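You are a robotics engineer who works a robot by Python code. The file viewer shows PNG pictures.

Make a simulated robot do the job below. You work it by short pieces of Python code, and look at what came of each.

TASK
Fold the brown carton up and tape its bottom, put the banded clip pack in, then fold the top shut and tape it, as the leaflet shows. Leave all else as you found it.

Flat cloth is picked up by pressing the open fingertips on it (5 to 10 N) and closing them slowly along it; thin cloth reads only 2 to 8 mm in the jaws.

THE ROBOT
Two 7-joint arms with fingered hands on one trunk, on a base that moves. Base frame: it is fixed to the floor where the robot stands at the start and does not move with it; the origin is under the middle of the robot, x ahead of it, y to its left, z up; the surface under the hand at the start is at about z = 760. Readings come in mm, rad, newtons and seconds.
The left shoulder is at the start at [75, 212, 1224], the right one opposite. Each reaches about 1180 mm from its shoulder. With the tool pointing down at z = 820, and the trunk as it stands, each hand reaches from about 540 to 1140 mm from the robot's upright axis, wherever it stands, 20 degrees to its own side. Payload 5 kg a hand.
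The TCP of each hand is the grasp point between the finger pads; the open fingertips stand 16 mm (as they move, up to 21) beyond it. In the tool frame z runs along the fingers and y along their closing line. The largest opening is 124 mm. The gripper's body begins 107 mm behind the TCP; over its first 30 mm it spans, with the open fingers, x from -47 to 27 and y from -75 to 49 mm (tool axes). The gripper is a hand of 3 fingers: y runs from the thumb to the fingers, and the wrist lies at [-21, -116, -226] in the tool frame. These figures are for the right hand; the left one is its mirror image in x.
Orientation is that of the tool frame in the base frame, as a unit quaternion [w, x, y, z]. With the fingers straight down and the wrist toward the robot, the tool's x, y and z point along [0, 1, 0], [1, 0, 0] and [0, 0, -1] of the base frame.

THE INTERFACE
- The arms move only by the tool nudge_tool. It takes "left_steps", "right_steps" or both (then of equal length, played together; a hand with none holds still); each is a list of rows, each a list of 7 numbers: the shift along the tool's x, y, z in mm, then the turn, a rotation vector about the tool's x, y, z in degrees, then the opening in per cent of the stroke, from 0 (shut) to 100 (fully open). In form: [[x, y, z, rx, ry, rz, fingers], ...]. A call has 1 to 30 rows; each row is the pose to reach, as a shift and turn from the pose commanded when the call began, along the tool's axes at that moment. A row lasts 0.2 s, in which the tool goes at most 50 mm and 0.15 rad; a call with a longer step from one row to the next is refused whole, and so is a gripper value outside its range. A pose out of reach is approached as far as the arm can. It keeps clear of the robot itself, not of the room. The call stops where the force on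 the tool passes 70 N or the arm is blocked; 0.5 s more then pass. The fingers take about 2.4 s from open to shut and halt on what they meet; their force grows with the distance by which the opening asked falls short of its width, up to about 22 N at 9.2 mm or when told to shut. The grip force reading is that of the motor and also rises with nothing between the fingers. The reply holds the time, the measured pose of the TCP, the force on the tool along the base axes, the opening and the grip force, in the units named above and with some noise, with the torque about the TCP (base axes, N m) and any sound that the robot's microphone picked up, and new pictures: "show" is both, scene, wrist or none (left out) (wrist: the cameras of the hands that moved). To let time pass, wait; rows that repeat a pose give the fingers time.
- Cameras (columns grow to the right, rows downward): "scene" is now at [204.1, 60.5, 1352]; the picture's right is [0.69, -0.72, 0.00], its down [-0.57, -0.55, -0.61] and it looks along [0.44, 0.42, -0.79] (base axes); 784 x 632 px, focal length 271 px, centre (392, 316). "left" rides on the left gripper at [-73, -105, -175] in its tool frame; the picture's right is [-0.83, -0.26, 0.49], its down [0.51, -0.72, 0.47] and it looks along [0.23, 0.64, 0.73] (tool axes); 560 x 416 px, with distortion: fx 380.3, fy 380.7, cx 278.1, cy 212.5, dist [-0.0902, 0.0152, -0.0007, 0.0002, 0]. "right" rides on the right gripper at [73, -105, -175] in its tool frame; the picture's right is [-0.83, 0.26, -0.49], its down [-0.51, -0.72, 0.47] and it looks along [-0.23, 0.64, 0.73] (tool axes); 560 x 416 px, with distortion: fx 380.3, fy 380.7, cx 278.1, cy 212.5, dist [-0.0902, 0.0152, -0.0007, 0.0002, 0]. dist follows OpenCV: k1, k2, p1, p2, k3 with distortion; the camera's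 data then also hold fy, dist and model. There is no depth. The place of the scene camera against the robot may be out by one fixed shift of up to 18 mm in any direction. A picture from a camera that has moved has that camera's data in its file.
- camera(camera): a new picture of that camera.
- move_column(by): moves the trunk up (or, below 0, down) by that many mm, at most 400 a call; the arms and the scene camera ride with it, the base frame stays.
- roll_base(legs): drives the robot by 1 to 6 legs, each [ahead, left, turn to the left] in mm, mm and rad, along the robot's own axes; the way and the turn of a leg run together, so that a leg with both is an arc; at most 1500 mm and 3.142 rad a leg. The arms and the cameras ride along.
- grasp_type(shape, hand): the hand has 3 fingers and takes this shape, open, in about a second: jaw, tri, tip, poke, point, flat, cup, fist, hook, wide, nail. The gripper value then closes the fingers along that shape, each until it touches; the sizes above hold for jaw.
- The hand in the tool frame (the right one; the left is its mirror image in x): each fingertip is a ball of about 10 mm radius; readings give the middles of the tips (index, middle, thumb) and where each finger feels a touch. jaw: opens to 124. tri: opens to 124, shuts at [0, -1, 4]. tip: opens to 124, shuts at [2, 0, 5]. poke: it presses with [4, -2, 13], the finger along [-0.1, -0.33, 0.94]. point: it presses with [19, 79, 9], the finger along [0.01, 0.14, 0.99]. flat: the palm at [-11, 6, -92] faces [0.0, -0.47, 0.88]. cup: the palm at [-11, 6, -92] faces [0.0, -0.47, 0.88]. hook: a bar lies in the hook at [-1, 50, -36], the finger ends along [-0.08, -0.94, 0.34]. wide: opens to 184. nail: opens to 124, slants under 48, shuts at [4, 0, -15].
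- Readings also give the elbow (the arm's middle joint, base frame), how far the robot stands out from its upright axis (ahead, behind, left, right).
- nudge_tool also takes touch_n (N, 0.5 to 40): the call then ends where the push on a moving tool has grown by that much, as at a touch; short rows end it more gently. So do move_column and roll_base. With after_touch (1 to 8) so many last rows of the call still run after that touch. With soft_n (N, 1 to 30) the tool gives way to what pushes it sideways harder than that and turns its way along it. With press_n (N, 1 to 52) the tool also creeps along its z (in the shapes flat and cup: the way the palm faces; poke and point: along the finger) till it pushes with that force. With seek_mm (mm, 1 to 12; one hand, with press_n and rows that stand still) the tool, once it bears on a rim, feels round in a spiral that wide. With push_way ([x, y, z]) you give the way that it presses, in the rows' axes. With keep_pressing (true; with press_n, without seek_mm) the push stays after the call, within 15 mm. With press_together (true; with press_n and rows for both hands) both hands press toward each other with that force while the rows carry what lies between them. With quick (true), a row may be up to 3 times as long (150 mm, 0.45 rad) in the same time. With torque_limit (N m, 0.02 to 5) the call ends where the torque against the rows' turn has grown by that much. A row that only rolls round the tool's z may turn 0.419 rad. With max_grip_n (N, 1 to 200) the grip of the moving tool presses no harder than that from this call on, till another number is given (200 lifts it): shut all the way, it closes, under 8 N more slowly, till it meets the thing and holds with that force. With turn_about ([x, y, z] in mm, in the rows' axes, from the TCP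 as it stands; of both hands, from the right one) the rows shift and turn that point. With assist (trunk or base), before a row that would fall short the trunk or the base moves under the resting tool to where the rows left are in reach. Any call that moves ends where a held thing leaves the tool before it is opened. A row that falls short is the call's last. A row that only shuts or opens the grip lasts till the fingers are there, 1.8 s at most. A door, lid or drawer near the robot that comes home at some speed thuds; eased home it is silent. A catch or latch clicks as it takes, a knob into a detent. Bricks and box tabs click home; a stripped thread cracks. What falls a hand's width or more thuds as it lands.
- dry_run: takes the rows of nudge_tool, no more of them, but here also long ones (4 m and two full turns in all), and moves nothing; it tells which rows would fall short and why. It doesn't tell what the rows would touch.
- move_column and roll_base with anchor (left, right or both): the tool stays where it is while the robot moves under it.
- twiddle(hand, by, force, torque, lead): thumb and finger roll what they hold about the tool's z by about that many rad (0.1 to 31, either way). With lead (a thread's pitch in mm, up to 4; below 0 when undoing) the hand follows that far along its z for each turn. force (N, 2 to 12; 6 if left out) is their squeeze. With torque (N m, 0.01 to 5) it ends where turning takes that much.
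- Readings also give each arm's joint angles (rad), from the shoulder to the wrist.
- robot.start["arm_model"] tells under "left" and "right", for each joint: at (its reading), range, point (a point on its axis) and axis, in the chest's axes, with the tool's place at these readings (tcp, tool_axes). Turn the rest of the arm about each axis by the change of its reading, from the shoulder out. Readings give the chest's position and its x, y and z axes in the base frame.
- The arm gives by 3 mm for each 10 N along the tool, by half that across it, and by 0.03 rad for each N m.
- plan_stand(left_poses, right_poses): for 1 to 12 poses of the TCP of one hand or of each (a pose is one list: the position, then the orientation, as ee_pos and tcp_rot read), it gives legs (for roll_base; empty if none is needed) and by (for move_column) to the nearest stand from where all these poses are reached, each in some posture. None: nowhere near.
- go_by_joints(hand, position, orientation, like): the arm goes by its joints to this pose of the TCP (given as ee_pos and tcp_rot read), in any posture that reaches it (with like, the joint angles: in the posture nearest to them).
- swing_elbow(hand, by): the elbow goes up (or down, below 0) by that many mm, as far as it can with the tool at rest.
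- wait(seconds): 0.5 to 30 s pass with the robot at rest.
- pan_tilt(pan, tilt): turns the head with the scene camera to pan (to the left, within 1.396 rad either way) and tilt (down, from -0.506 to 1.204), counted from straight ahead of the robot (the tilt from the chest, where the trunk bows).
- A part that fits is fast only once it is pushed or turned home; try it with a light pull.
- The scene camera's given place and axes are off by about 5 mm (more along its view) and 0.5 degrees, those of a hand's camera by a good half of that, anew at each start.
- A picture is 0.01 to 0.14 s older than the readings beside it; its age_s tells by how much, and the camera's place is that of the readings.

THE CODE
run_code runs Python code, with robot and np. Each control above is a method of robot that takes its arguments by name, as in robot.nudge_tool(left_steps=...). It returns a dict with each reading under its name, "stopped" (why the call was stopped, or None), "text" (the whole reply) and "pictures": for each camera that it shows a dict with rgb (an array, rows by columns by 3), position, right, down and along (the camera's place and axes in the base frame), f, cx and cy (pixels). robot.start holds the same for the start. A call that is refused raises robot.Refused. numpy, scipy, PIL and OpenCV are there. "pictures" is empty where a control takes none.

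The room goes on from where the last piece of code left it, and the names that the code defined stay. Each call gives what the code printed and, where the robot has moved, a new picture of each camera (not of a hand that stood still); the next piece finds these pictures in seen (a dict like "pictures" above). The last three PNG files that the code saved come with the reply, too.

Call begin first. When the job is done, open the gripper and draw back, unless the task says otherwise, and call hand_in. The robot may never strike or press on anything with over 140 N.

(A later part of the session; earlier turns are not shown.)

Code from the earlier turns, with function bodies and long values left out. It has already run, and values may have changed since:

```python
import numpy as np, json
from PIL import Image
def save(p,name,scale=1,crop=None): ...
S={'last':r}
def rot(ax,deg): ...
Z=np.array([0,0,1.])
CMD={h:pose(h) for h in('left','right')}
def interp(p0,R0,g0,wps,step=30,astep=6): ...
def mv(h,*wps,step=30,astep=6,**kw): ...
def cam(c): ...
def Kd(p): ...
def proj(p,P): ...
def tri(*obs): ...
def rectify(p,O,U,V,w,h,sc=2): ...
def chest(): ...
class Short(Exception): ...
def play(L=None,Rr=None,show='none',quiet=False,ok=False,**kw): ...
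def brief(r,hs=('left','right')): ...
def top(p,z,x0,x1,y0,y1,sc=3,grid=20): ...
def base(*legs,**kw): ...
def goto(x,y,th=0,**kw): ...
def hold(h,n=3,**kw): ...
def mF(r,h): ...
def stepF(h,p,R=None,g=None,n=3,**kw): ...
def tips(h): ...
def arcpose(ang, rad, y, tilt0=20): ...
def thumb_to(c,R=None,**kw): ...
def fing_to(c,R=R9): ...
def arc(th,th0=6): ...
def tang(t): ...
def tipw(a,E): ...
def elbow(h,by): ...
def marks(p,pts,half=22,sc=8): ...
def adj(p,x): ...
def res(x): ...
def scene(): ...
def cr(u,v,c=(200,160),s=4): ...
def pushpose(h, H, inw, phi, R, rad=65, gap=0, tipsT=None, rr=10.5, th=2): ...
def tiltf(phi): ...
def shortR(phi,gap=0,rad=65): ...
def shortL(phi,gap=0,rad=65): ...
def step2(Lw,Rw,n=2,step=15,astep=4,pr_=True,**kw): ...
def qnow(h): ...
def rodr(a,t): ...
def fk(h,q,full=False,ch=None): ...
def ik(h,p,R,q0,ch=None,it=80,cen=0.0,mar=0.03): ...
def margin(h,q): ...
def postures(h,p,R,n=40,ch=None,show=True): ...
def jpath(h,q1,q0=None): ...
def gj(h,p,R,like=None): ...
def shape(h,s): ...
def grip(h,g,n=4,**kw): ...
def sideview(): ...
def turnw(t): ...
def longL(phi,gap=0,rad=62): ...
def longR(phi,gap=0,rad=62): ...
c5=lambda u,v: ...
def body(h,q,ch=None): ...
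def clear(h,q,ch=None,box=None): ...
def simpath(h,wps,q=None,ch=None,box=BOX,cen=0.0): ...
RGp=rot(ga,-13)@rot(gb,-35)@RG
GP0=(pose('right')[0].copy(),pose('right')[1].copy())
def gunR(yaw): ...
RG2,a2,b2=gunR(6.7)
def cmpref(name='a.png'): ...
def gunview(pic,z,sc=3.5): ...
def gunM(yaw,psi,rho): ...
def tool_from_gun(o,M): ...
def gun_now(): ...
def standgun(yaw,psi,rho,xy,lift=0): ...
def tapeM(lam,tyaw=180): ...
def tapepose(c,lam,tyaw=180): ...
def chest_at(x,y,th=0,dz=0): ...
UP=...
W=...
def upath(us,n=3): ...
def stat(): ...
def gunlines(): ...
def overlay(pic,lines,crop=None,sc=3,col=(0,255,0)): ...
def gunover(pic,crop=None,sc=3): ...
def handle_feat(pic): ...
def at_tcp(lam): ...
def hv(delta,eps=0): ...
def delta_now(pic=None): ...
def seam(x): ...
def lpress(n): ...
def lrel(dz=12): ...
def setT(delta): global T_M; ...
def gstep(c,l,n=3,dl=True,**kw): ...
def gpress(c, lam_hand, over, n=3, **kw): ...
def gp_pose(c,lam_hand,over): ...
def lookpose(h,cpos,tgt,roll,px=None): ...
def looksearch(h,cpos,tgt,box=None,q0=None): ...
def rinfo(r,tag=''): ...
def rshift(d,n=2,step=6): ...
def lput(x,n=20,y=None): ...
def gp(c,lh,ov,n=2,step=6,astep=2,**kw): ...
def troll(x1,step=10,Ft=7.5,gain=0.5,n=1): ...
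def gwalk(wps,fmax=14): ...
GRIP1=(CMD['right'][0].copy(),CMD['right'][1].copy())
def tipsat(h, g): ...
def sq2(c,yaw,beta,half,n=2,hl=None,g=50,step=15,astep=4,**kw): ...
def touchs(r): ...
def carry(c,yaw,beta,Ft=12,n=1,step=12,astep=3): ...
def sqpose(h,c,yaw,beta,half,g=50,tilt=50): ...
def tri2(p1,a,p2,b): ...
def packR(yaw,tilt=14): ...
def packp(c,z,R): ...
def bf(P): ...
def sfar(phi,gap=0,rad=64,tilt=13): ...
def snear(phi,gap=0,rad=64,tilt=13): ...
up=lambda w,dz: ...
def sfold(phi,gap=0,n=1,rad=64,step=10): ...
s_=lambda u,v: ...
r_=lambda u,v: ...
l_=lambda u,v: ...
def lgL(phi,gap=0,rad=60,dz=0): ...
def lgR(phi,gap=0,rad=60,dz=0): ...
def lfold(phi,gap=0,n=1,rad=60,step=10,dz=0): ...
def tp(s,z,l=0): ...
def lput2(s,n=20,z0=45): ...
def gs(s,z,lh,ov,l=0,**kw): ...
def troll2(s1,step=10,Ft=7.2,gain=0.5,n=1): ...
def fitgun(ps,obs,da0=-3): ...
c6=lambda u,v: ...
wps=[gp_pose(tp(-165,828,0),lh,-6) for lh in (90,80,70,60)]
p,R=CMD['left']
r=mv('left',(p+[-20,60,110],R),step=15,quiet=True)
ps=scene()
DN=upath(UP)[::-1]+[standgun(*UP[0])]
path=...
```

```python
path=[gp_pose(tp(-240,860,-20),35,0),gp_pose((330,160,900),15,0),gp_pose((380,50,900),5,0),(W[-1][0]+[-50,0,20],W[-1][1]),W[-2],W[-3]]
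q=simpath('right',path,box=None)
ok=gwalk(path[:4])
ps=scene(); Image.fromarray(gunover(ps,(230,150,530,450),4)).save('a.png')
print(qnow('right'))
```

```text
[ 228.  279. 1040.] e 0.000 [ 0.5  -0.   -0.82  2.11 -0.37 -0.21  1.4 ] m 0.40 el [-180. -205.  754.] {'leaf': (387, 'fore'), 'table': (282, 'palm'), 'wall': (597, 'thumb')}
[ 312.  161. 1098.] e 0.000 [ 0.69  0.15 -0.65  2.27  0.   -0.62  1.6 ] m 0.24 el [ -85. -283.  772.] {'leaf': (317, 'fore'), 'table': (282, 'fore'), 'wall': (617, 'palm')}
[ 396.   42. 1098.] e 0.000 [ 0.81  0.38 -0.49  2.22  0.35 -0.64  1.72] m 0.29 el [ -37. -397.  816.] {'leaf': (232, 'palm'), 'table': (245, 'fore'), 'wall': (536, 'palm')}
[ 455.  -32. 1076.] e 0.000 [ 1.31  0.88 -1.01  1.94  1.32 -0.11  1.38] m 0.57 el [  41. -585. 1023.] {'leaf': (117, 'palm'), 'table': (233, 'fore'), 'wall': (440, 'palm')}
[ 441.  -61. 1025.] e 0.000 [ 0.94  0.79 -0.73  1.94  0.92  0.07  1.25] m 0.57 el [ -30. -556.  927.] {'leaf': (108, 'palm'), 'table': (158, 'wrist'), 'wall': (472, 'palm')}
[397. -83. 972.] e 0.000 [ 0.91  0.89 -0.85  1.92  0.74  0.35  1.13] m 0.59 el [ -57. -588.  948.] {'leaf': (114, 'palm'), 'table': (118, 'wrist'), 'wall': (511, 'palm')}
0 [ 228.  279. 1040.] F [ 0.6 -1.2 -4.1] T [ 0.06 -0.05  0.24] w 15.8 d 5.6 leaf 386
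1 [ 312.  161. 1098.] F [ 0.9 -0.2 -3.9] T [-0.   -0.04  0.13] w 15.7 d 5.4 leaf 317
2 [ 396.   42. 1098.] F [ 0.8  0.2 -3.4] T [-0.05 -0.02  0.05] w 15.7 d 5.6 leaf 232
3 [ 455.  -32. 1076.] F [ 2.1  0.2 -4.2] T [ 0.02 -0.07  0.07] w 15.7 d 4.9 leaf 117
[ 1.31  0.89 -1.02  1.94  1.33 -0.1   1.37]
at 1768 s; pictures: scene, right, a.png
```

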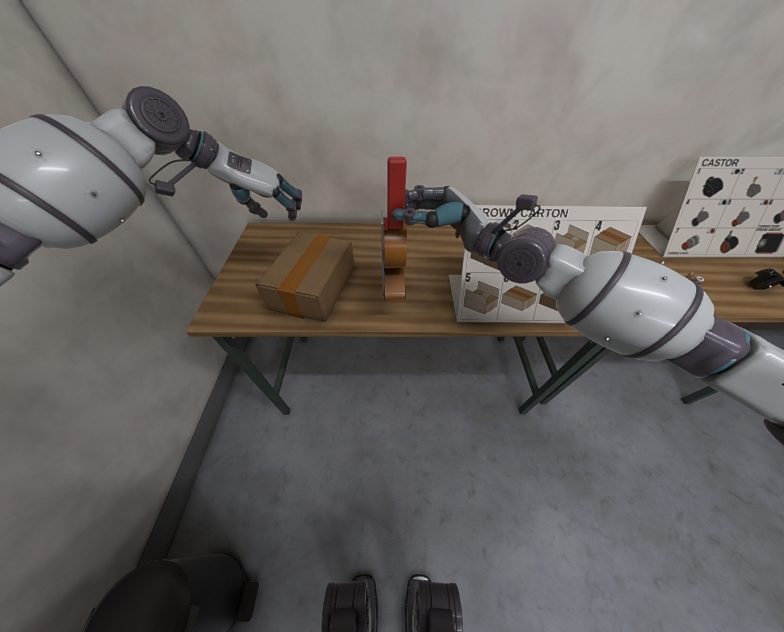

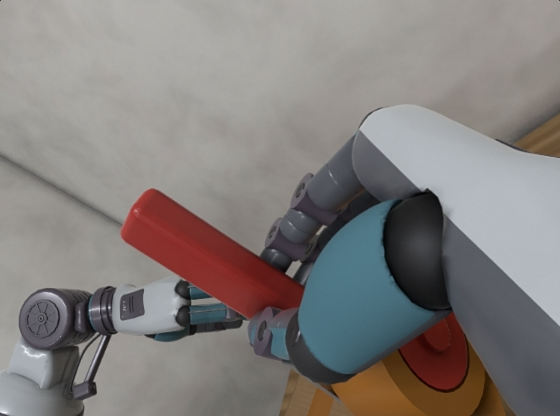

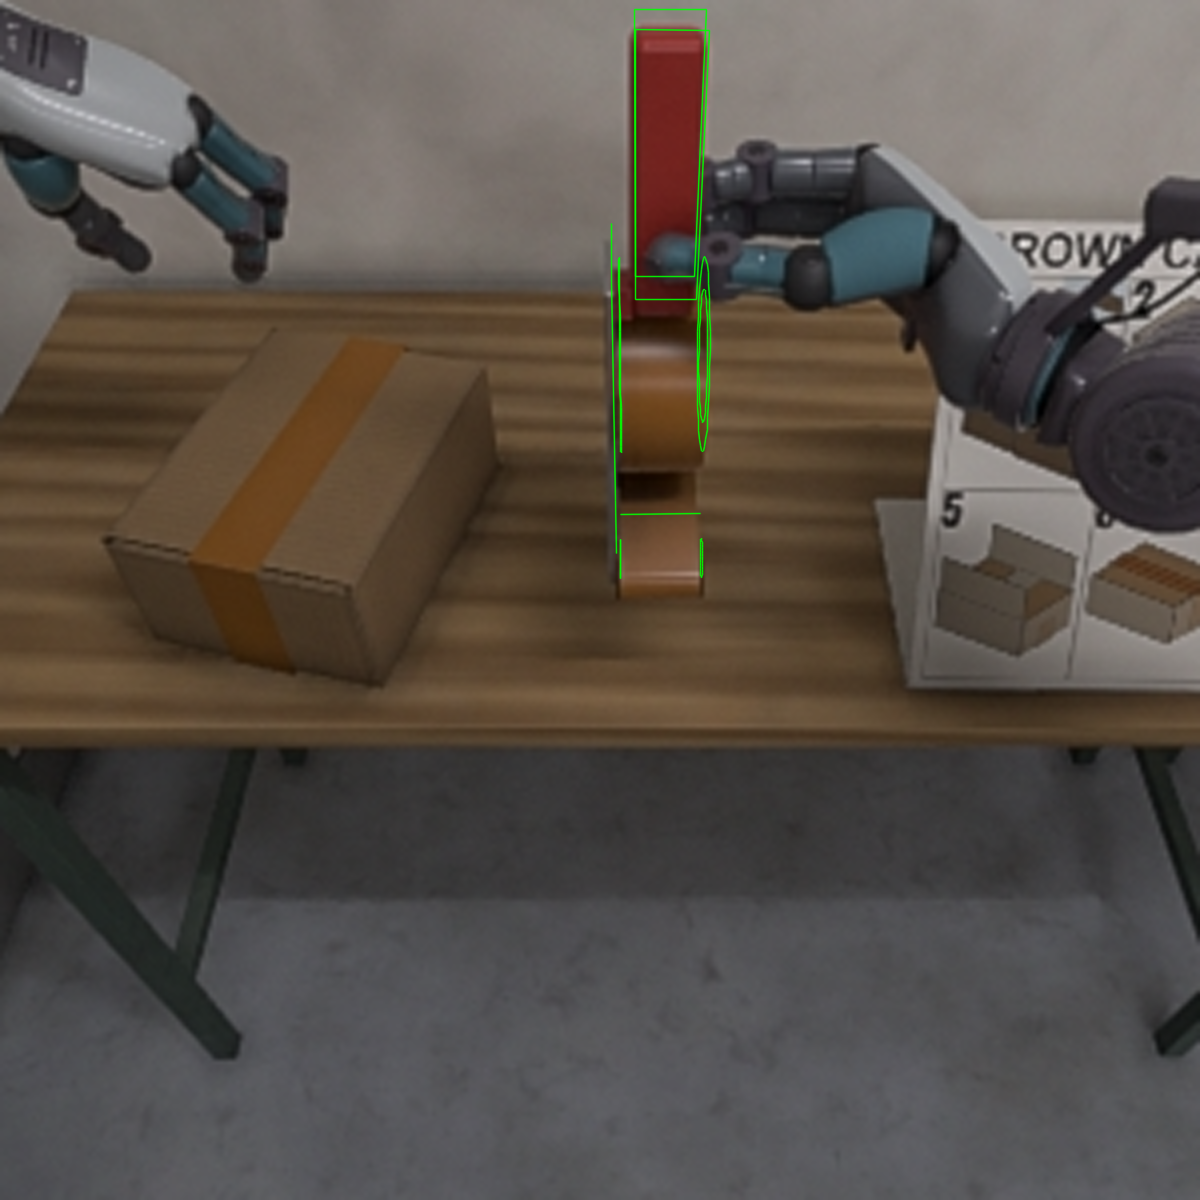

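```python
mid=interp(*W[-3][:2],0,[DN[0][:2]],1e3,1e3)[0]
mid=((W[-3][0]+DN[0][0])/2,DN[0][1])
ok=gwalk([W[-2],W[-3]])
if ok: ok=gwalk([mid]+DN[:7],fmax=10)
ps=scene(); Image.fromarray(gunover(ps,(230,150,530,450),4)).save('a.png')
print(qnow('right'))
```

```text
0 [ 441.  -61. 1025.] F [ 0.3 -0.7 -4. ] T [-0.   -0.08  0.14] w 15.8 d 7.8 leaf 108
1 [397. -83. 972.] F [ 0.9 -0.1 -3.3] T [ 0.02 -0.01  0.24] w 16.3 d 9.9 leaf 113
0 [390. -79. 956.] F [ 0.3  0.2 -3.2] T [0.04 0.07 0.14] w 15.6 d 8.9 leaf 108
1 [383. -75. 940.] F [-0.2  0.  -1.5] T [0.03 0.   0.1 ] w 15.5 d 1.5 leaf 106
2 [377. -69. 934.] F [ 0.   0.4 -2.4] T [ 0.02 -0.01  0.05] w 15.6 d 1.0 leaf 106
3 [371. -62. 929.] F [-0.1  0.3 -1.9] T [ 0.07 -0.   -0.03] w 15.6 d 1.2 leaf 106
4 [365. -56. 922.] F [ 0.2  0.1 -1.7] T [ 0.04 -0.04 -0.03] w 15.7 d 1.5 leaf 108
5 [360. -48. 915.] F [ 0.   0.2 -0.9] T [ 0.03 -0.02 -0.08] w 15.7 d 1.4 leaf 108
6 [356. -41. 907.] F [-0.8  0.4 -0.9] T [ 0.04 -0.1  -0.14] w 15.7 d 1.1 leaf 111
7 [351. -33. 898.] F [-0.1  0.3 -0.8] T [ 0.09 -0.09 -0.08] w 15.7 d 0.2 leaf 112
[ 1.84  0.93 -1.83  1.87 -0.02  0.36  1.71]
at 1779 s; pictures: scene, right, a.png
```

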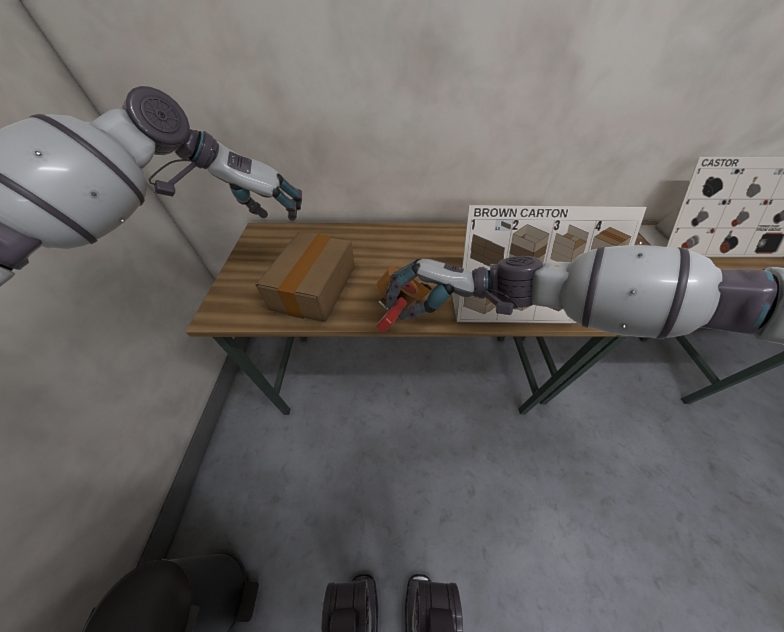

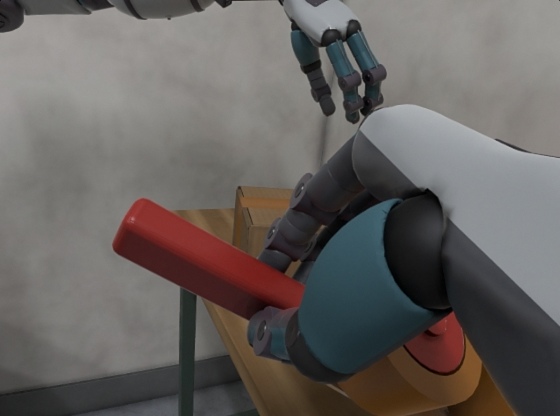

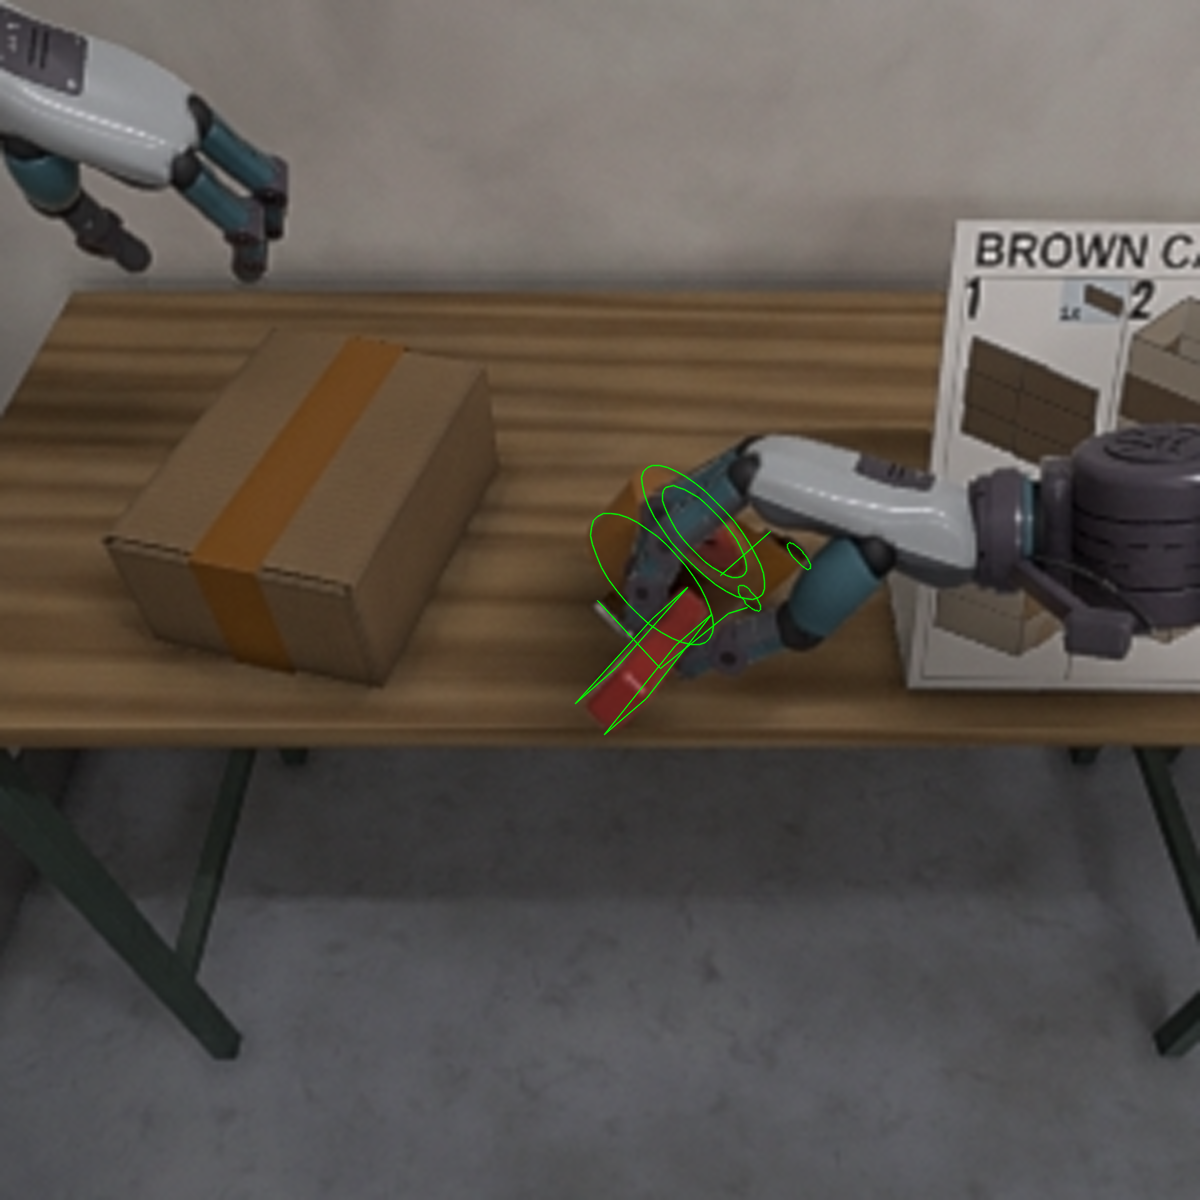

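```python
ok=gwalk(DN[7:],fmax=10)
ps=scene(); Image.fromarray(gunover(ps,(300,200,500,400),6)).save('a.png')
print(qnow('right')); print(GP0, RGp, RG2, GRIP1)
```

```text
0 [347. -26. 889.] F [-0.3  0.7 -2.1] T [ 0.11 -0.12 -0.12] w 15.9 d -0.2 leaf 118
1 [342. -18. 878.] F [-0.1  0.1 -1.1] T [ 0.14 -0.08 -0.09] w 17.2 d 1.2 leaf 125
2 [338. -12. 867.] F [-0.9  0.5 -1.6] T [ 0.07 -0.09 -0.06] w 17.1 d 2.0 leaf 129
3 [334.  -7. 856.] F [ 0.   0.2 -1.9] T [ 0.13 -0.07 -0.03] w 16.0 d 2.8 leaf 136
4 [331.  -2. 845.] F [-0.4 -0.7 -1.7] T [ 0.1  -0.07 -0.  ] w 16.0 d 3.2 leaf 145
5 [328.   2. 833.] F [ 0.6 -0.1 -2.6] T [ 0.14 -0.07  0.05] w 16.0 d 3.2 leaf 155
6 [334. -18. 830.] F [ 0.3 -0.5 -1.8] T [ 0.16 -0.05  0.1 ] w 16.0 d 3.9 leaf 135
7 [342. -39. 827.] F [-0.5  0.2 -2.9] T [ 0.11 -0.07  0.08] w 16.2 d 3.7 leaf 112
8 [353. -62. 823.] F [-0.9  0.  -1.5] T [ 0.16 -0.04  0.07] w 16.6 d 1.8 leaf 90
9 [371. -69. 821.] F [-0.4 -1.6 -2.2] T [ 0.18 -0.04  0.02] w 16.6 d 1.9 leaf 73
10 [390. -77. 819.] F [ 0.6 -0.5 -2.7] T [ 0.15 -0.06  0.04] w 16.6 d 1.6 leaf 55
11 [408. -84. 817.] F [ 0.  -0.1 -2. ] T [ 0.16 -0.02  0.04] w 16.6 d 1.4 leaf 35
12 [406. -85. 809.] F [-0.5  0.  -1.5] T [-0.01 -0.02  0.05] w 16.4 d 1.1 leaf 40
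13 [404. -85. 801.] F [-0.2 -0.3 -1.5] T [-0.01 -0.07  0.05] w 16.9 d 0.1 leaf 47
14 [403. -85. 792.] F [ 1.  -0.8  6.7] T [-0.08  0.02  0.07] w 16.9 d 1.4 leaf 55
[ 2.2   0.6  -2.26  1.64 -0.65  0.58  1.8 ]
(array([ 497. , -111.8,  793.1]), array([[-0.78, -0.17,  0.6 ],
       [-0.27,  0.96, -0.08],
       [-0.56, -0.22, -0.8 ]])) [[-0.78 -0.17  0.6 ]
 [-0.27  0.96 -0.08]
 [-0.56 -0.22 -0.8 ]] [[-0.99 -0.12 -0.  ]
 [-0.12  0.99 -0.  ]
 [-0.    0.   -1.  ]] (array([402.89, -85.14, 794.51]), array([[-0.99, -0.12,  0.01],
       [-0.12,  0.99,  0.03],
       [-0.01,  0.03, -1.  ]]))
at 1793 s; pictures: scene, right, a.png
```

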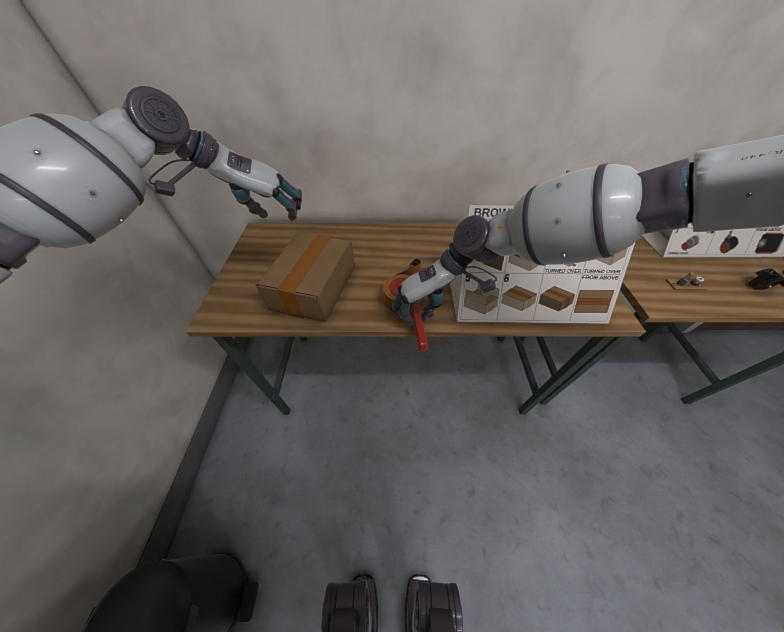

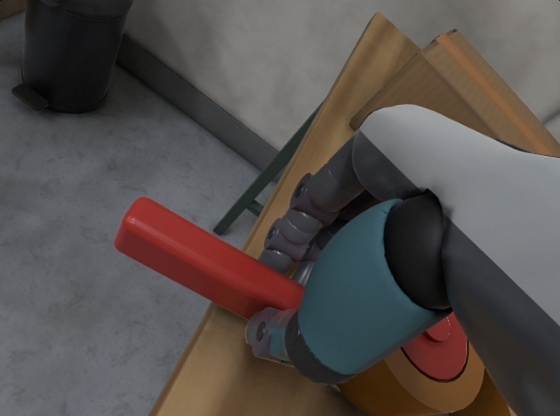

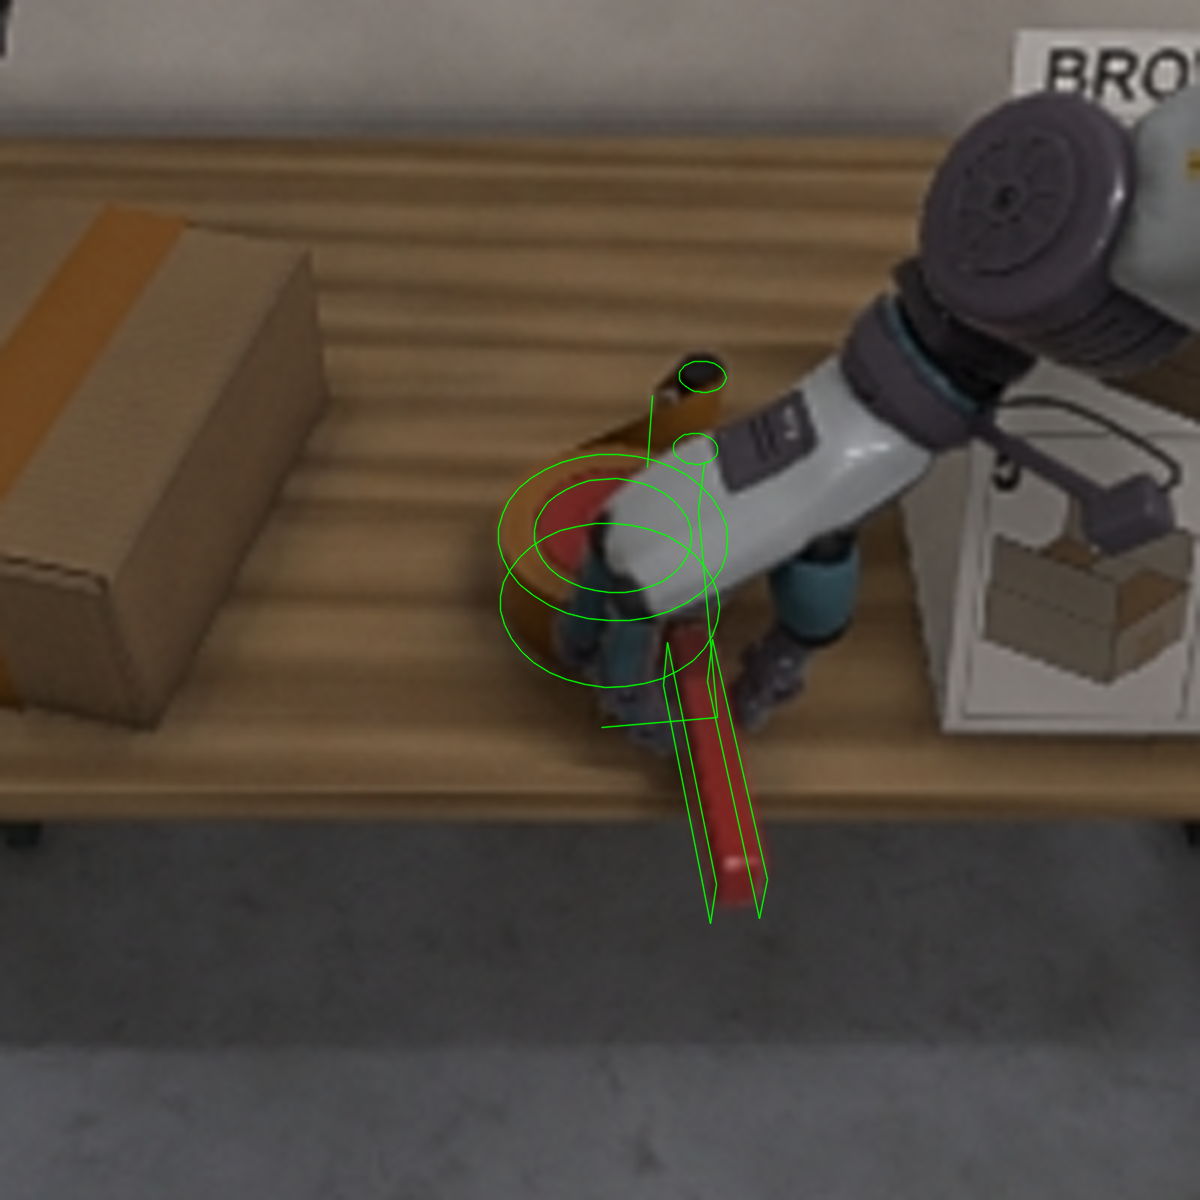

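```python
p,R=CMD['right']; r=mv('right',(p+[0,0,2],R),step=2,quiet=True); print(mF(r,'right'))
r=grip('right',45,5); print(r['right_width'],mF(r,'right'))
Rz=rot(Z,-3.5); GA=(np.array([334.5,-93.6,793.]),Rz@RGp)
p,R=CMD['right']
q=simpath('right',[(p+[-30,-3.5,2],R),GA,((GA[0]+GP0[0])/2,RGp),GP0,(GP0[0]+[-30,0,60],RGp),(GP0[0]+[-150,0,120],RGp)],box=None)
ps=scene(); Image.fromarray(top(ps,792,280,860,-260,120,2)).save('a.png')
```

```text
[1.5 1.1 3.5]
53.3 [0.12 0.19 0.32]
[373. -89. 796.] e 0.000 [ 2.23  0.62 -2.3   1.72 -0.68  0.53  1.83] m 0.27 el [ 190. -491. 1281.] {'leaf': (79, 'wrist'), 'table': (97, 'thumb'), 'wall': (426, 'wrist')}
[334. -94. 793.] e 0.025 [ 2.37  0.57 -2.54  2.16  0.19 -0.45  0.58] m 0.03 el [ 191. -474. 1336.] {'leaf': (152, 'thumb'), 'table': (123, 'thumb'), 'wall': (577, 'thumb')}
[ 416. -103.  793.] e 0.021 [ 2.38  0.54 -2.54  1.95  0.33 -0.22  0.41] m 0.03 el [ 197. -462. 1340.] {'leaf': (83, 'thumb'), 'table': (92, 'thumb'), 'wall': (494, 'thumb')}
[ 497. -112.  793.] e 0.121 [ 2.38  0.46 -2.54  1.74  0.5  -0.04  0.29] m 0.03 el [ 213. -426. 1345.] {'leaf': (45, 'thumb'), 'table': (106, 'thumb'), 'wall': (408, 'thumb')}
[ 467. -112.  853.] e 0.177 [ 2.51  0.49 -2.54  1.88  0.78 -0.08  0.06] m 0.03 el [ 189. -440. 1399.] {'leaf': (92, 'thumb'), 'table': (175, 'thumb'), 'wall': (438, 'thumb')}
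[ 347. -112.  913.] e 0.000 [ 2.6   0.7  -2.49  2.22  0.82 -0.34 -0.04] m 0.07 el [ 128. -525. 1405.] {'leaf': (193, 'thumb'), 'table': (221, 'thumb'), 'wall': (564, 'thumb')}
at 1797 s; pictures: scene, right, a.png
```

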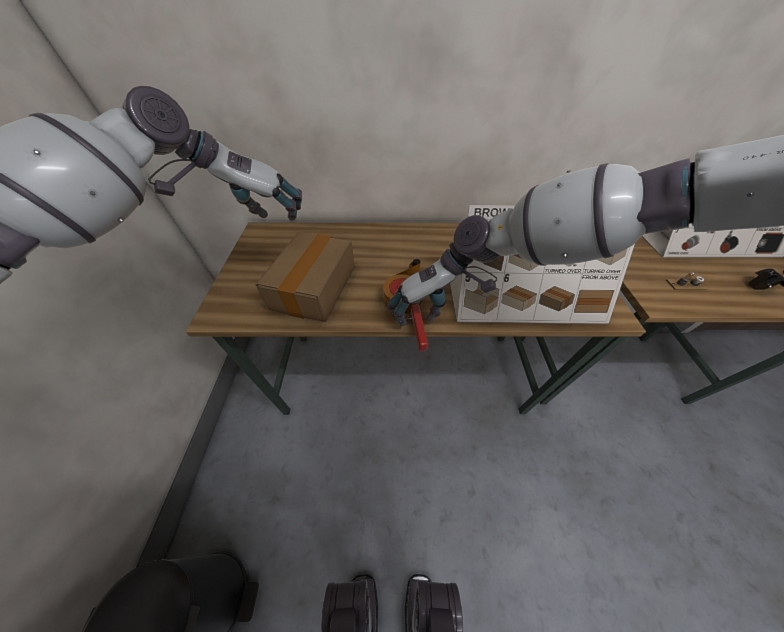

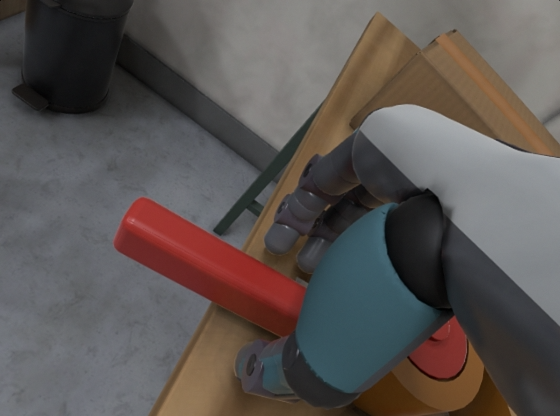

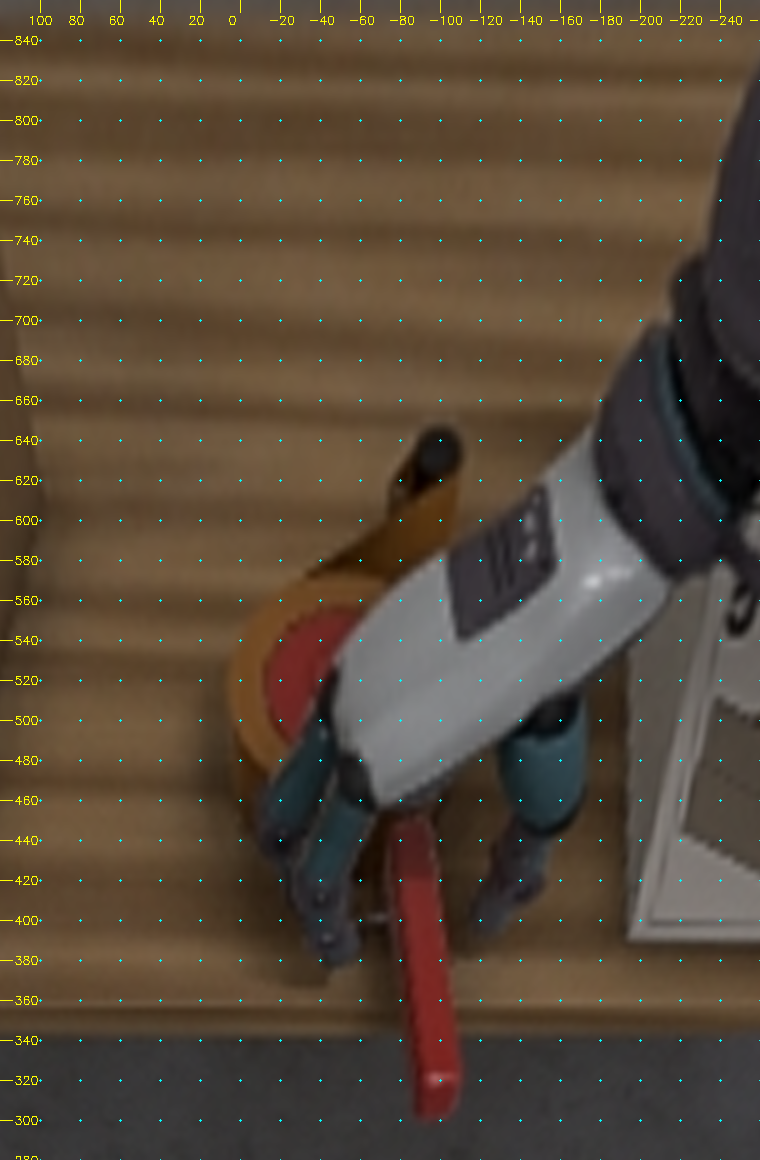

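```python
UPP=(GA[0]+[-30,0,90],GA[1])
for seed in ([1.4,0.9,-1.2,1.95,0.0,0,1.0],[0.9,0.7,-0.8,1.9,-0.5,0.3,1.2],[1.8,0.9,-1.8,1.9,0,0,1.0],[0.6,0.4,-0.6,1.9,-1.0,0.5,1.2]):
    q,e=ik('right',UPP[0],UPP[1],np.array(seed),None,it=200)
    print('seed',seed,'->',q,e)
    simpath('right',[GA,((GA[0]+GP0[0])/2,RGp),GP0,(GP0[0]+[-30,0,60],RGp)],q=q,box=None)
```

```text
seed [1.4, 0.9, -1.2, 1.95, 0.0, 0, 1.0] -> [ 2.56  0.62 -2.54  2.31  0.42 -0.46  0.44] 0.000994502129378993
[334. -94. 793.] e 0.000 [ 2.33  0.62 -2.49  2.16  0.28 -0.46  0.44] m 0.08 el [ 184. -492. 1317.] {'leaf': (150, 'thumb'), 'table': (121, 'thumb'), 'wall': (579, 'thumb')}
[ 416. -103.  793.] e 0.005 [ 2.37  0.54 -2.54  1.95  0.35 -0.22  0.39] m 0.03 el [ 196. -463. 1338.] {'leaf': (82, 'thumb'), 'table': (90, 'thumb'), 'wall': (495, 'thumb')}
[ 497. -112.  793.] e 0.119 [ 2.38  0.46 -2.54  1.74  0.52 -0.04  0.28] m 0.03 el [ 213. -426. 1345.] {'leaf': (45, 'thumb'), 'table': (106, 'thumb'), 'wall': (408, 'thumb')}
[ 467. -112.  853.] e 0.174 [ 2.51  0.49 -2.54  1.88  0.79 -0.08  0.05] m 0.03 el [ 189. -440. 1398.] {'leaf': (91, 'thumb'), 'table': (175, 'thumb'), 'wall': (438, 'thumb')}
seed [0.9, 0.7, -0.8, 1.9, -0.5, 0.3, 1.2] -> [ 2.56  0.62 -2.54  2.31  0.42 -0.46  0.44] 0.0009161894233169741
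[334. -94. 793.] e 0.000 [ 2.33  0.62 -2.49  2.16  0.28 -0.46  0.44] m 0.08 el [ 184. -492. 1317.] {'leaf': (150, 'thumb'), 'table': (121, 'thumb'), 'wall': (579, 'thumb')}
[ 416. -103.  793.] e 0.005 [ 2.37  0.54 -2.54  1.95  0.35 -0.22  0.39] m 0.03 el [ 196. -463. 1338.] {'leaf': (82, 'thumb'), 'table': (90, 'thumb'), 'wall': (495, 'thumb')}
[ 497. -112.  793.] e 0.119 [ 2.38  0.46 -2.54  1.74  0.52 -0.04  0.28] m 0.03 el [ 213. -426. 1345.] {'leaf': (45, 'thumb'), 'table': (106, 'thumb'), 'wall': (408, 'thumb')}
[ 467. -112.  853.] e 0.174 [ 2.51  0.49 -2.54  1.88  0.79 -0.08  0.05] m 0.03 el [ 189. -440. 1398.] {'leaf': (91, 'thumb'), 'table': (175, 'thumb'), 'wall': (438, 'thumb')}
seed [1.8, 0.9, -1.8, 1.9, 0, 0, 1.0] -> [ 2.56  0.62 -2.54  2.31  0.42 -0.46  0.44] 0.0009235115471088347
[334. -94. 793.] e 0.000 [ 2.33  0.62 -2.49  2.16  0.28 -0.46  0.44] m 0.08 el [ 184. -492. 1317.] {'leaf': (150, 'thumb'), 'table': (121, 'thumb'), 'wall': (579, 'thumb')}
[ 416. -103.  793.] e 0.005 [ 2.37  0.54 -2.54  1.95  0.35 -0.22  0.39] m 0.03 el [ 196. -463. 1338.] {'leaf': (82, 'thumb'), 'table': (90, 'thumb'), 'wall': (495, 'thumb')}
[ 497. -112.  793.] e 0.119 [ 2.38  0.46 -2.54  1.74  0.52 -0.04  0.28] m 0.03 el [ 213. -426. 1345.] {'leaf': (45, 'thumb'), 'table': (106, 'thumb'), 'wall': (408, 'thumb')}
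[ 467. -112.  853.] e 0.174 [ 2.51  0.49 -2.54  1.88  0.79 -0.08  0.05] m 0.03 el [ 189. -440. 1398.] {'leaf': (91, 'thumb'), 'table': (175, 'thumb'), 'wall': (438, 'thumb')}
seed [0.6, 0.4, -0.6, 1.9, -1.0, 0.5, 1.2] -> [ 1.3   0.87 -1.06  2.31 -2.26  1.15  2.48] 9.330613204993782e-05
[334. -94. 793.] e 0.000 [ 1.21  0.84 -1.12  2.16 -2.35  1.01  2.4 ] m 0.36 el [  28. -568.  987.] {'leaf': (150, 'thumb'), 'table': (121, 'thumb'), 'wall': (579, 'thumb')}
[ 416. -103.  793.] e 0.000 [ 1.31  0.79 -1.13  1.95 -2.15  0.95  2.17] m 0.56 el [  62. -552. 1001.] {'leaf': (81, 'thumb'), 'table': (89, 'thumb'), 'wall': (495, 'thumb')}
[ 497. -112.  793.] e 0.000 [ 1.38  0.72 -1.12  1.73 -2.01  0.93  2.  ] m 0.78 el [  97. -523. 1008.] {'leaf': (24, 'thumb'), 'table': (89, 'thumb'), 'wall': (414, 'thumb')}
[ 467. -112.  853.] e 0.000 [ 1.42  0.77 -1.1   1.87 -2.01  1.01  2.1 ] m 0.64 el [  93. -543. 1030.] {'leaf': (67, 'thumb'), 'table': (149, 'thumb'), 'wall': (444, 'thumb')}
at 1797 s; pictures: none, as the robot has not moved
```

```python
p,R=CMD['right']
r=mv('right',(p+[-25,-3,15],R),(p+[-70,-5,70],R),(np.array([290,-80,890]),R),step=12,quiet=True,touch_n=None) if False else mv('right',(p+[-25,-3,15],R),(p+[-70,-5,70],R),(np.array([290,-80,890]),R),step=12,quiet=True)
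print(mF(r,'right'),qnow('right'))
UPP=(np.array([290,-96,880.]),GA[1])
qU,e=ik('right',UPP[0],UPP[1],np.array([1.3,0.87,-1.06,2.31,-2.26,1.15,2.48]),None,it=200); print(qU,e,margin('right',qU).min())
jpath('right',qU)
q0=qnow('right')
for t in np.linspace(0,1,9): print(clear('right',q0+(qU-q0)*t))
ps=scene(); Image.fromarray(top(ps,792,280,860,-260,120,2)).save('a.png')
```

```text
[-0.4  0.4 -0.5] [ 2.39  0.75 -2.27  2.03 -0.94  0.52  2.2 ]
[ 1.28  0.89 -1.07  2.34 -2.27  1.16  2.5 ] 0.0009709099699948357 0.16909794578939819
   tcp [288. -80. 889.] wrist [ 320. -197. 1113.] elbow [ 144. -540. 1331.]
   tcp [257. -56. 876.] wrist [ 299. -170. 1100.] elbow [ 150. -544. 1285.]
   tcp [237. -39. 868.] wrist [ 279. -150. 1093.] elbow [ 150. -548. 1239.]
   tcp [227. -28. 863.] wrist [ 260. -139. 1090.] elbow [ 144. -553. 1195.]
   tcp [227. -24. 861.] wrist [ 243. -134. 1090.] elbow [ 132. -559. 1152.]
   tcp [236. -27. 862.] wrist [ 228. -137. 1092.] elbow [ 114. -565. 1112.]
   tcp [251. -39. 866.] wrist [ 213. -145. 1094.] elbow [  92. -571. 1076.]
   tcp [270. -62. 872.] wrist [ 200. -159. 1096.] elbow [  65. -578. 1044.]
   tcp [290. -96. 880.] wrist [ 187. -177. 1098.] elbow [  34. -585. 1017.]
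{'leaf': (197, 'thumb'), 'table': (207, 'thumb'), 'wall': (513, 'wrist')}
{'leaf': (214, 'wrist'), 'table': (206, 'thumb'), 'wall': (533, 'wrist')}
{'leaf': (230, 'wrist'), 'table': (209, 'thumb'), 'wall': (554, 'wrist')}
{'leaf': (247, 'wrist'), 'table': (212, 'thumb'), 'wall': (573, 'wrist')}
{'leaf': (254, 'thumb'), 'table': (215, 'thumb'), 'wall': (590, 'wrist')}
{'leaf': (254, 'thumb'), 'table': (216, 'thumb'), 'wall': (605, 'wrist')}
{'leaf': (249, 'thumb'), 'table': (217, 'thumb'), 'wall': (619, 'wrist')}
{'leaf': (240, 'thumb'), 'table': (217, 'thumb'), 'wall': (629, 'thumb')}
{'leaf': (230, 'thumb'), 'table': (218, 'thumb'), 'wall': (623, 'thumb')}
at 1800 s; pictures: scene, right, a.png
```

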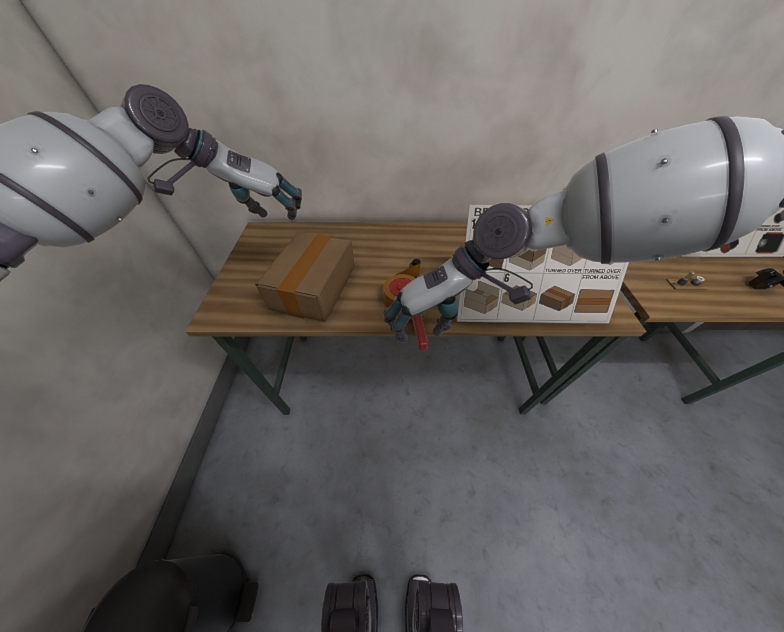

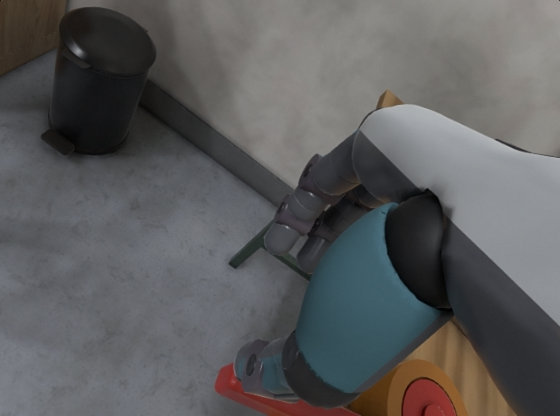

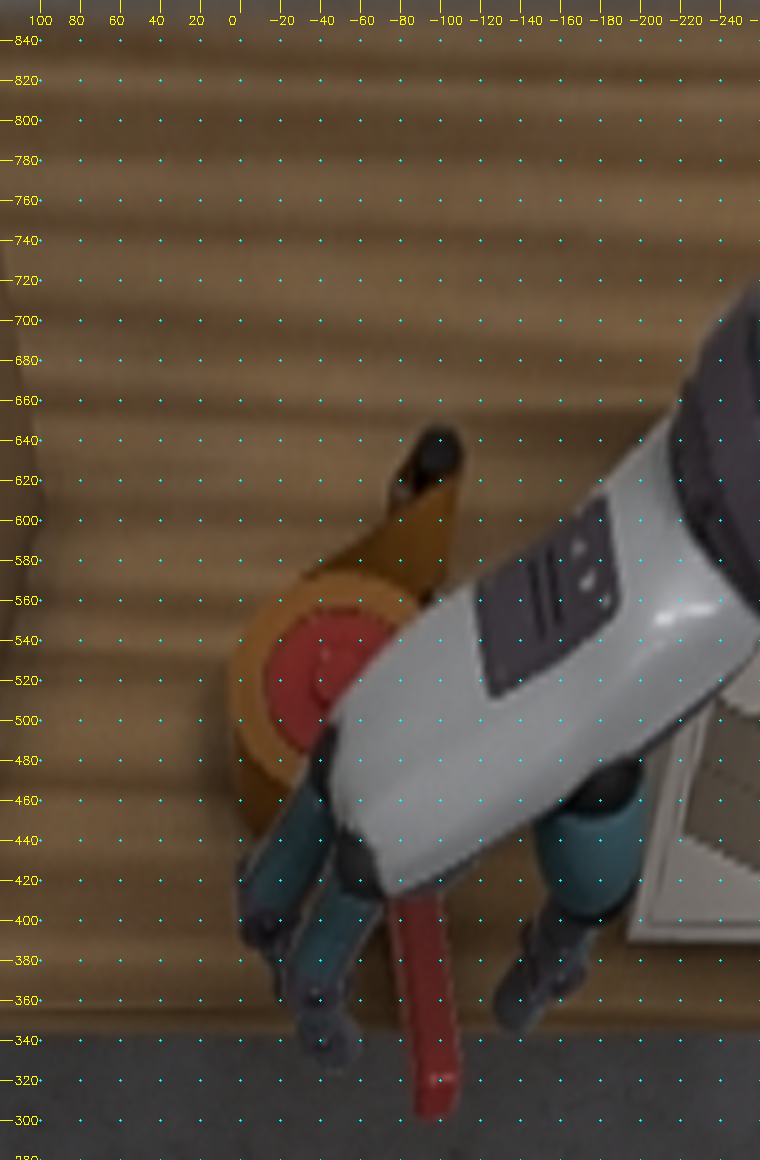

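```python
r=gj('right',UPP[0],UPP[1],like=qU)
GA=(np.array([338,-93.2,793.]),GA[1])
r=mv('right',(GA[0]+[-22,0,42],GA[1]),step=12,quiet=True); print(mF(r,'right'),qnow('right'))
ps=scene(); Image.fromarray(top(ps,792,240,700,-260,120,2)).save('a.png')
pr=cam('right')
L=[np.array([[408,-85,805],[408-100*np.cos(.117),-85-100*np.sin(.117),805]])]
Image.fromarray(overlay(pr,L,None,2)).save('b.png')
```

```text
t 1804.3 stopped: None
  right p [290.5, -95.6, 880.9] z [ 0.59 -0.12 -0.8 ] y [-0.11  0.97 -0.23] F [0.2, 0.0, 0.4] T [0.02, 0.0, -0.02] w 53.7 g 0.0 el [27.5, -578.8, 999.7]
   q [ 1.22  0.87 -1.    2.35 -2.28  1.19  2.47] [892.0, 260.0, 661.0, 647.0]
[0.  0.5 0.1] [ 1.17  0.84 -1.02  2.24 -2.33  1.12  2.4 ]
at 1806 s; pictures: scene, right, a.png, b.png
```

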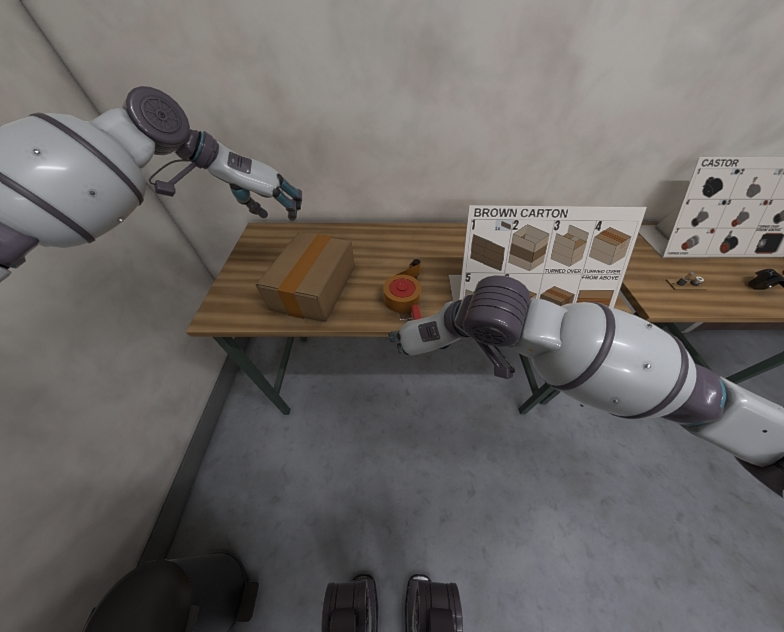

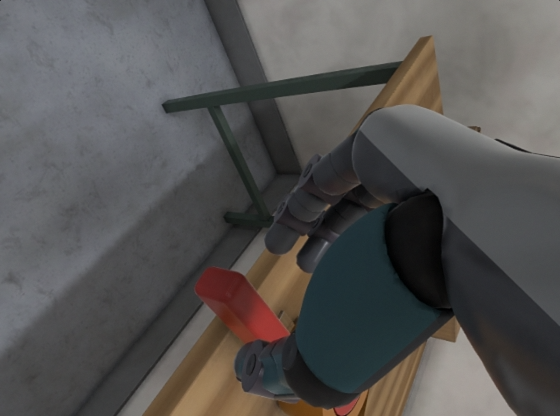

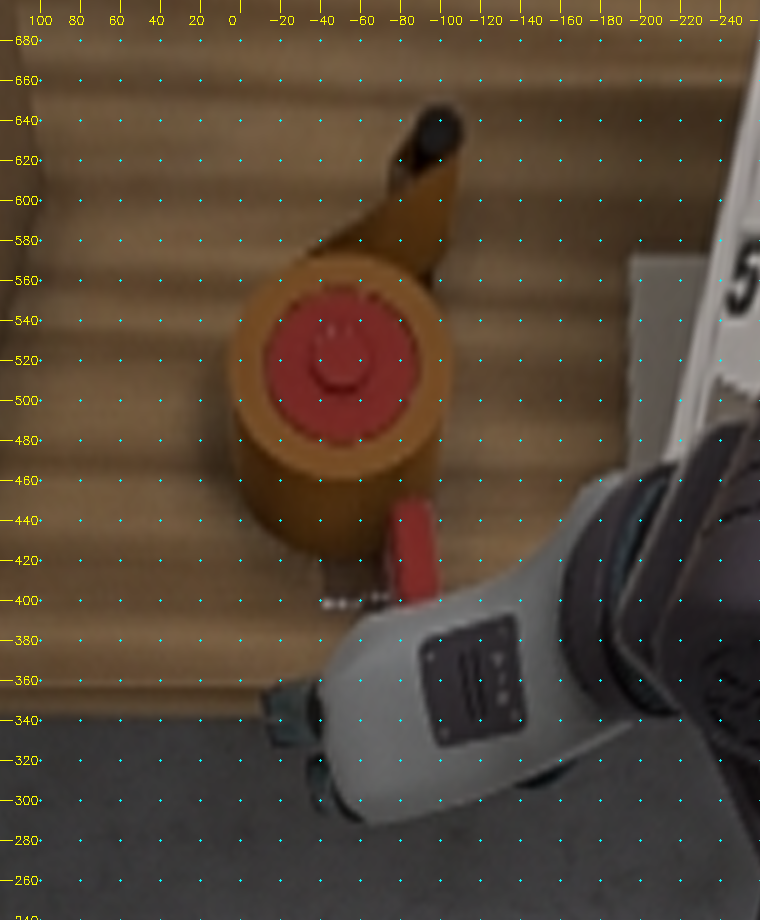

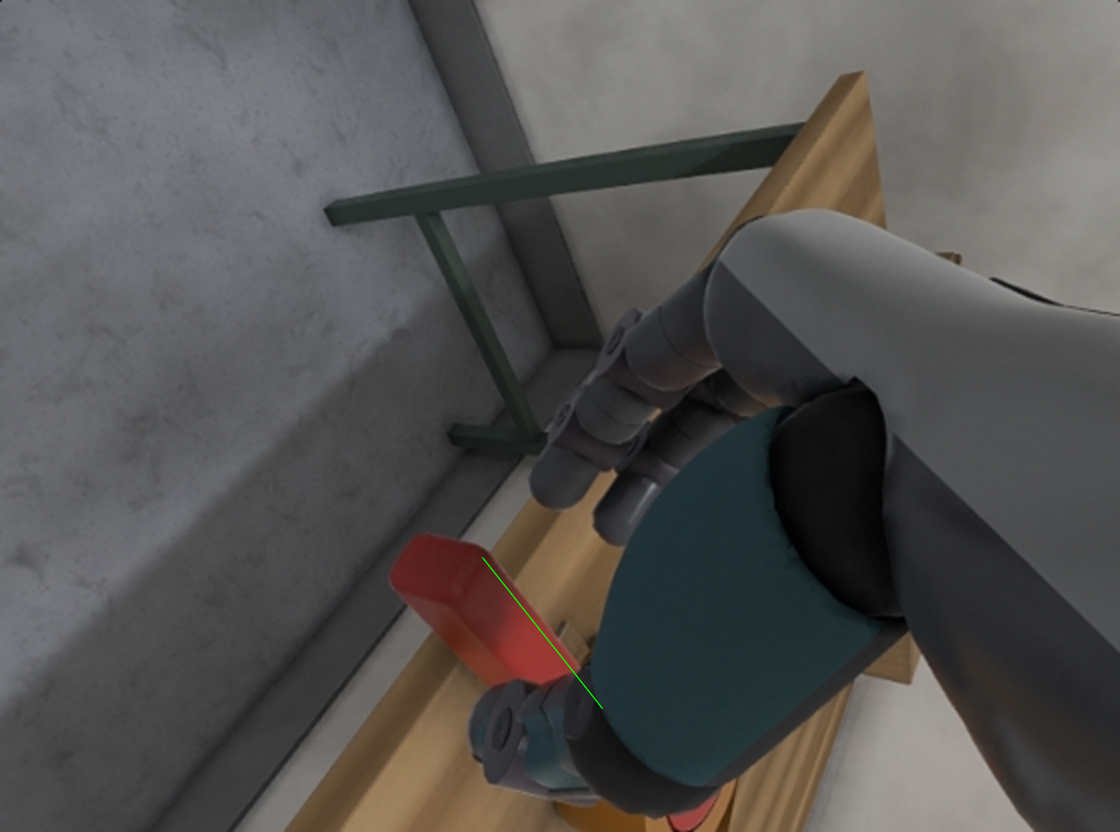

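```python
r=mv('right',GA,step=8,quiet=True); print(mF(r,'right'),r['right_touch'])
r=grip('right',0,6,max_grip_n=15); print(r['right_width'],r['right_grip_force'],mF(r,'right'),r['right_touch'])
if 10<r['right_width']<25 and np.linalg.norm(mF(r,'right'))<8:
    GE=(GP0[0]+[0,2,0.5],RGp)
    for t in (0.25,0.5,0.75,1.0):
        w=(GA[0]*(1-t)+GE[0]*t+[0,0,0.5], rot(Z,3.5*t)@GA[1])
        r=mv('right',w,step=8,quiet=True); F=mF(r,'right')
        print(np.round(w[0]),F,r['right_width'],clear('right',qnow('right'))['leaf'],r['stopped'])
        if np.linalg.norm(F)>9: break
ps=scene(); Image.fromarray(top(ps,792,380,860,-260,120,2)).save('a.png')
```

```text
Traceback (most recent call last):
  File "code215", line 1, in <module>
    r=mv('right',GA,step=8,quiet=True); print(mF(r,'right'),r['right_touch'])
                                                            ~^^^^^^^^^^^^^^^
KeyError: 'right_touch'
at 1807 s; pictures: scene, right
```

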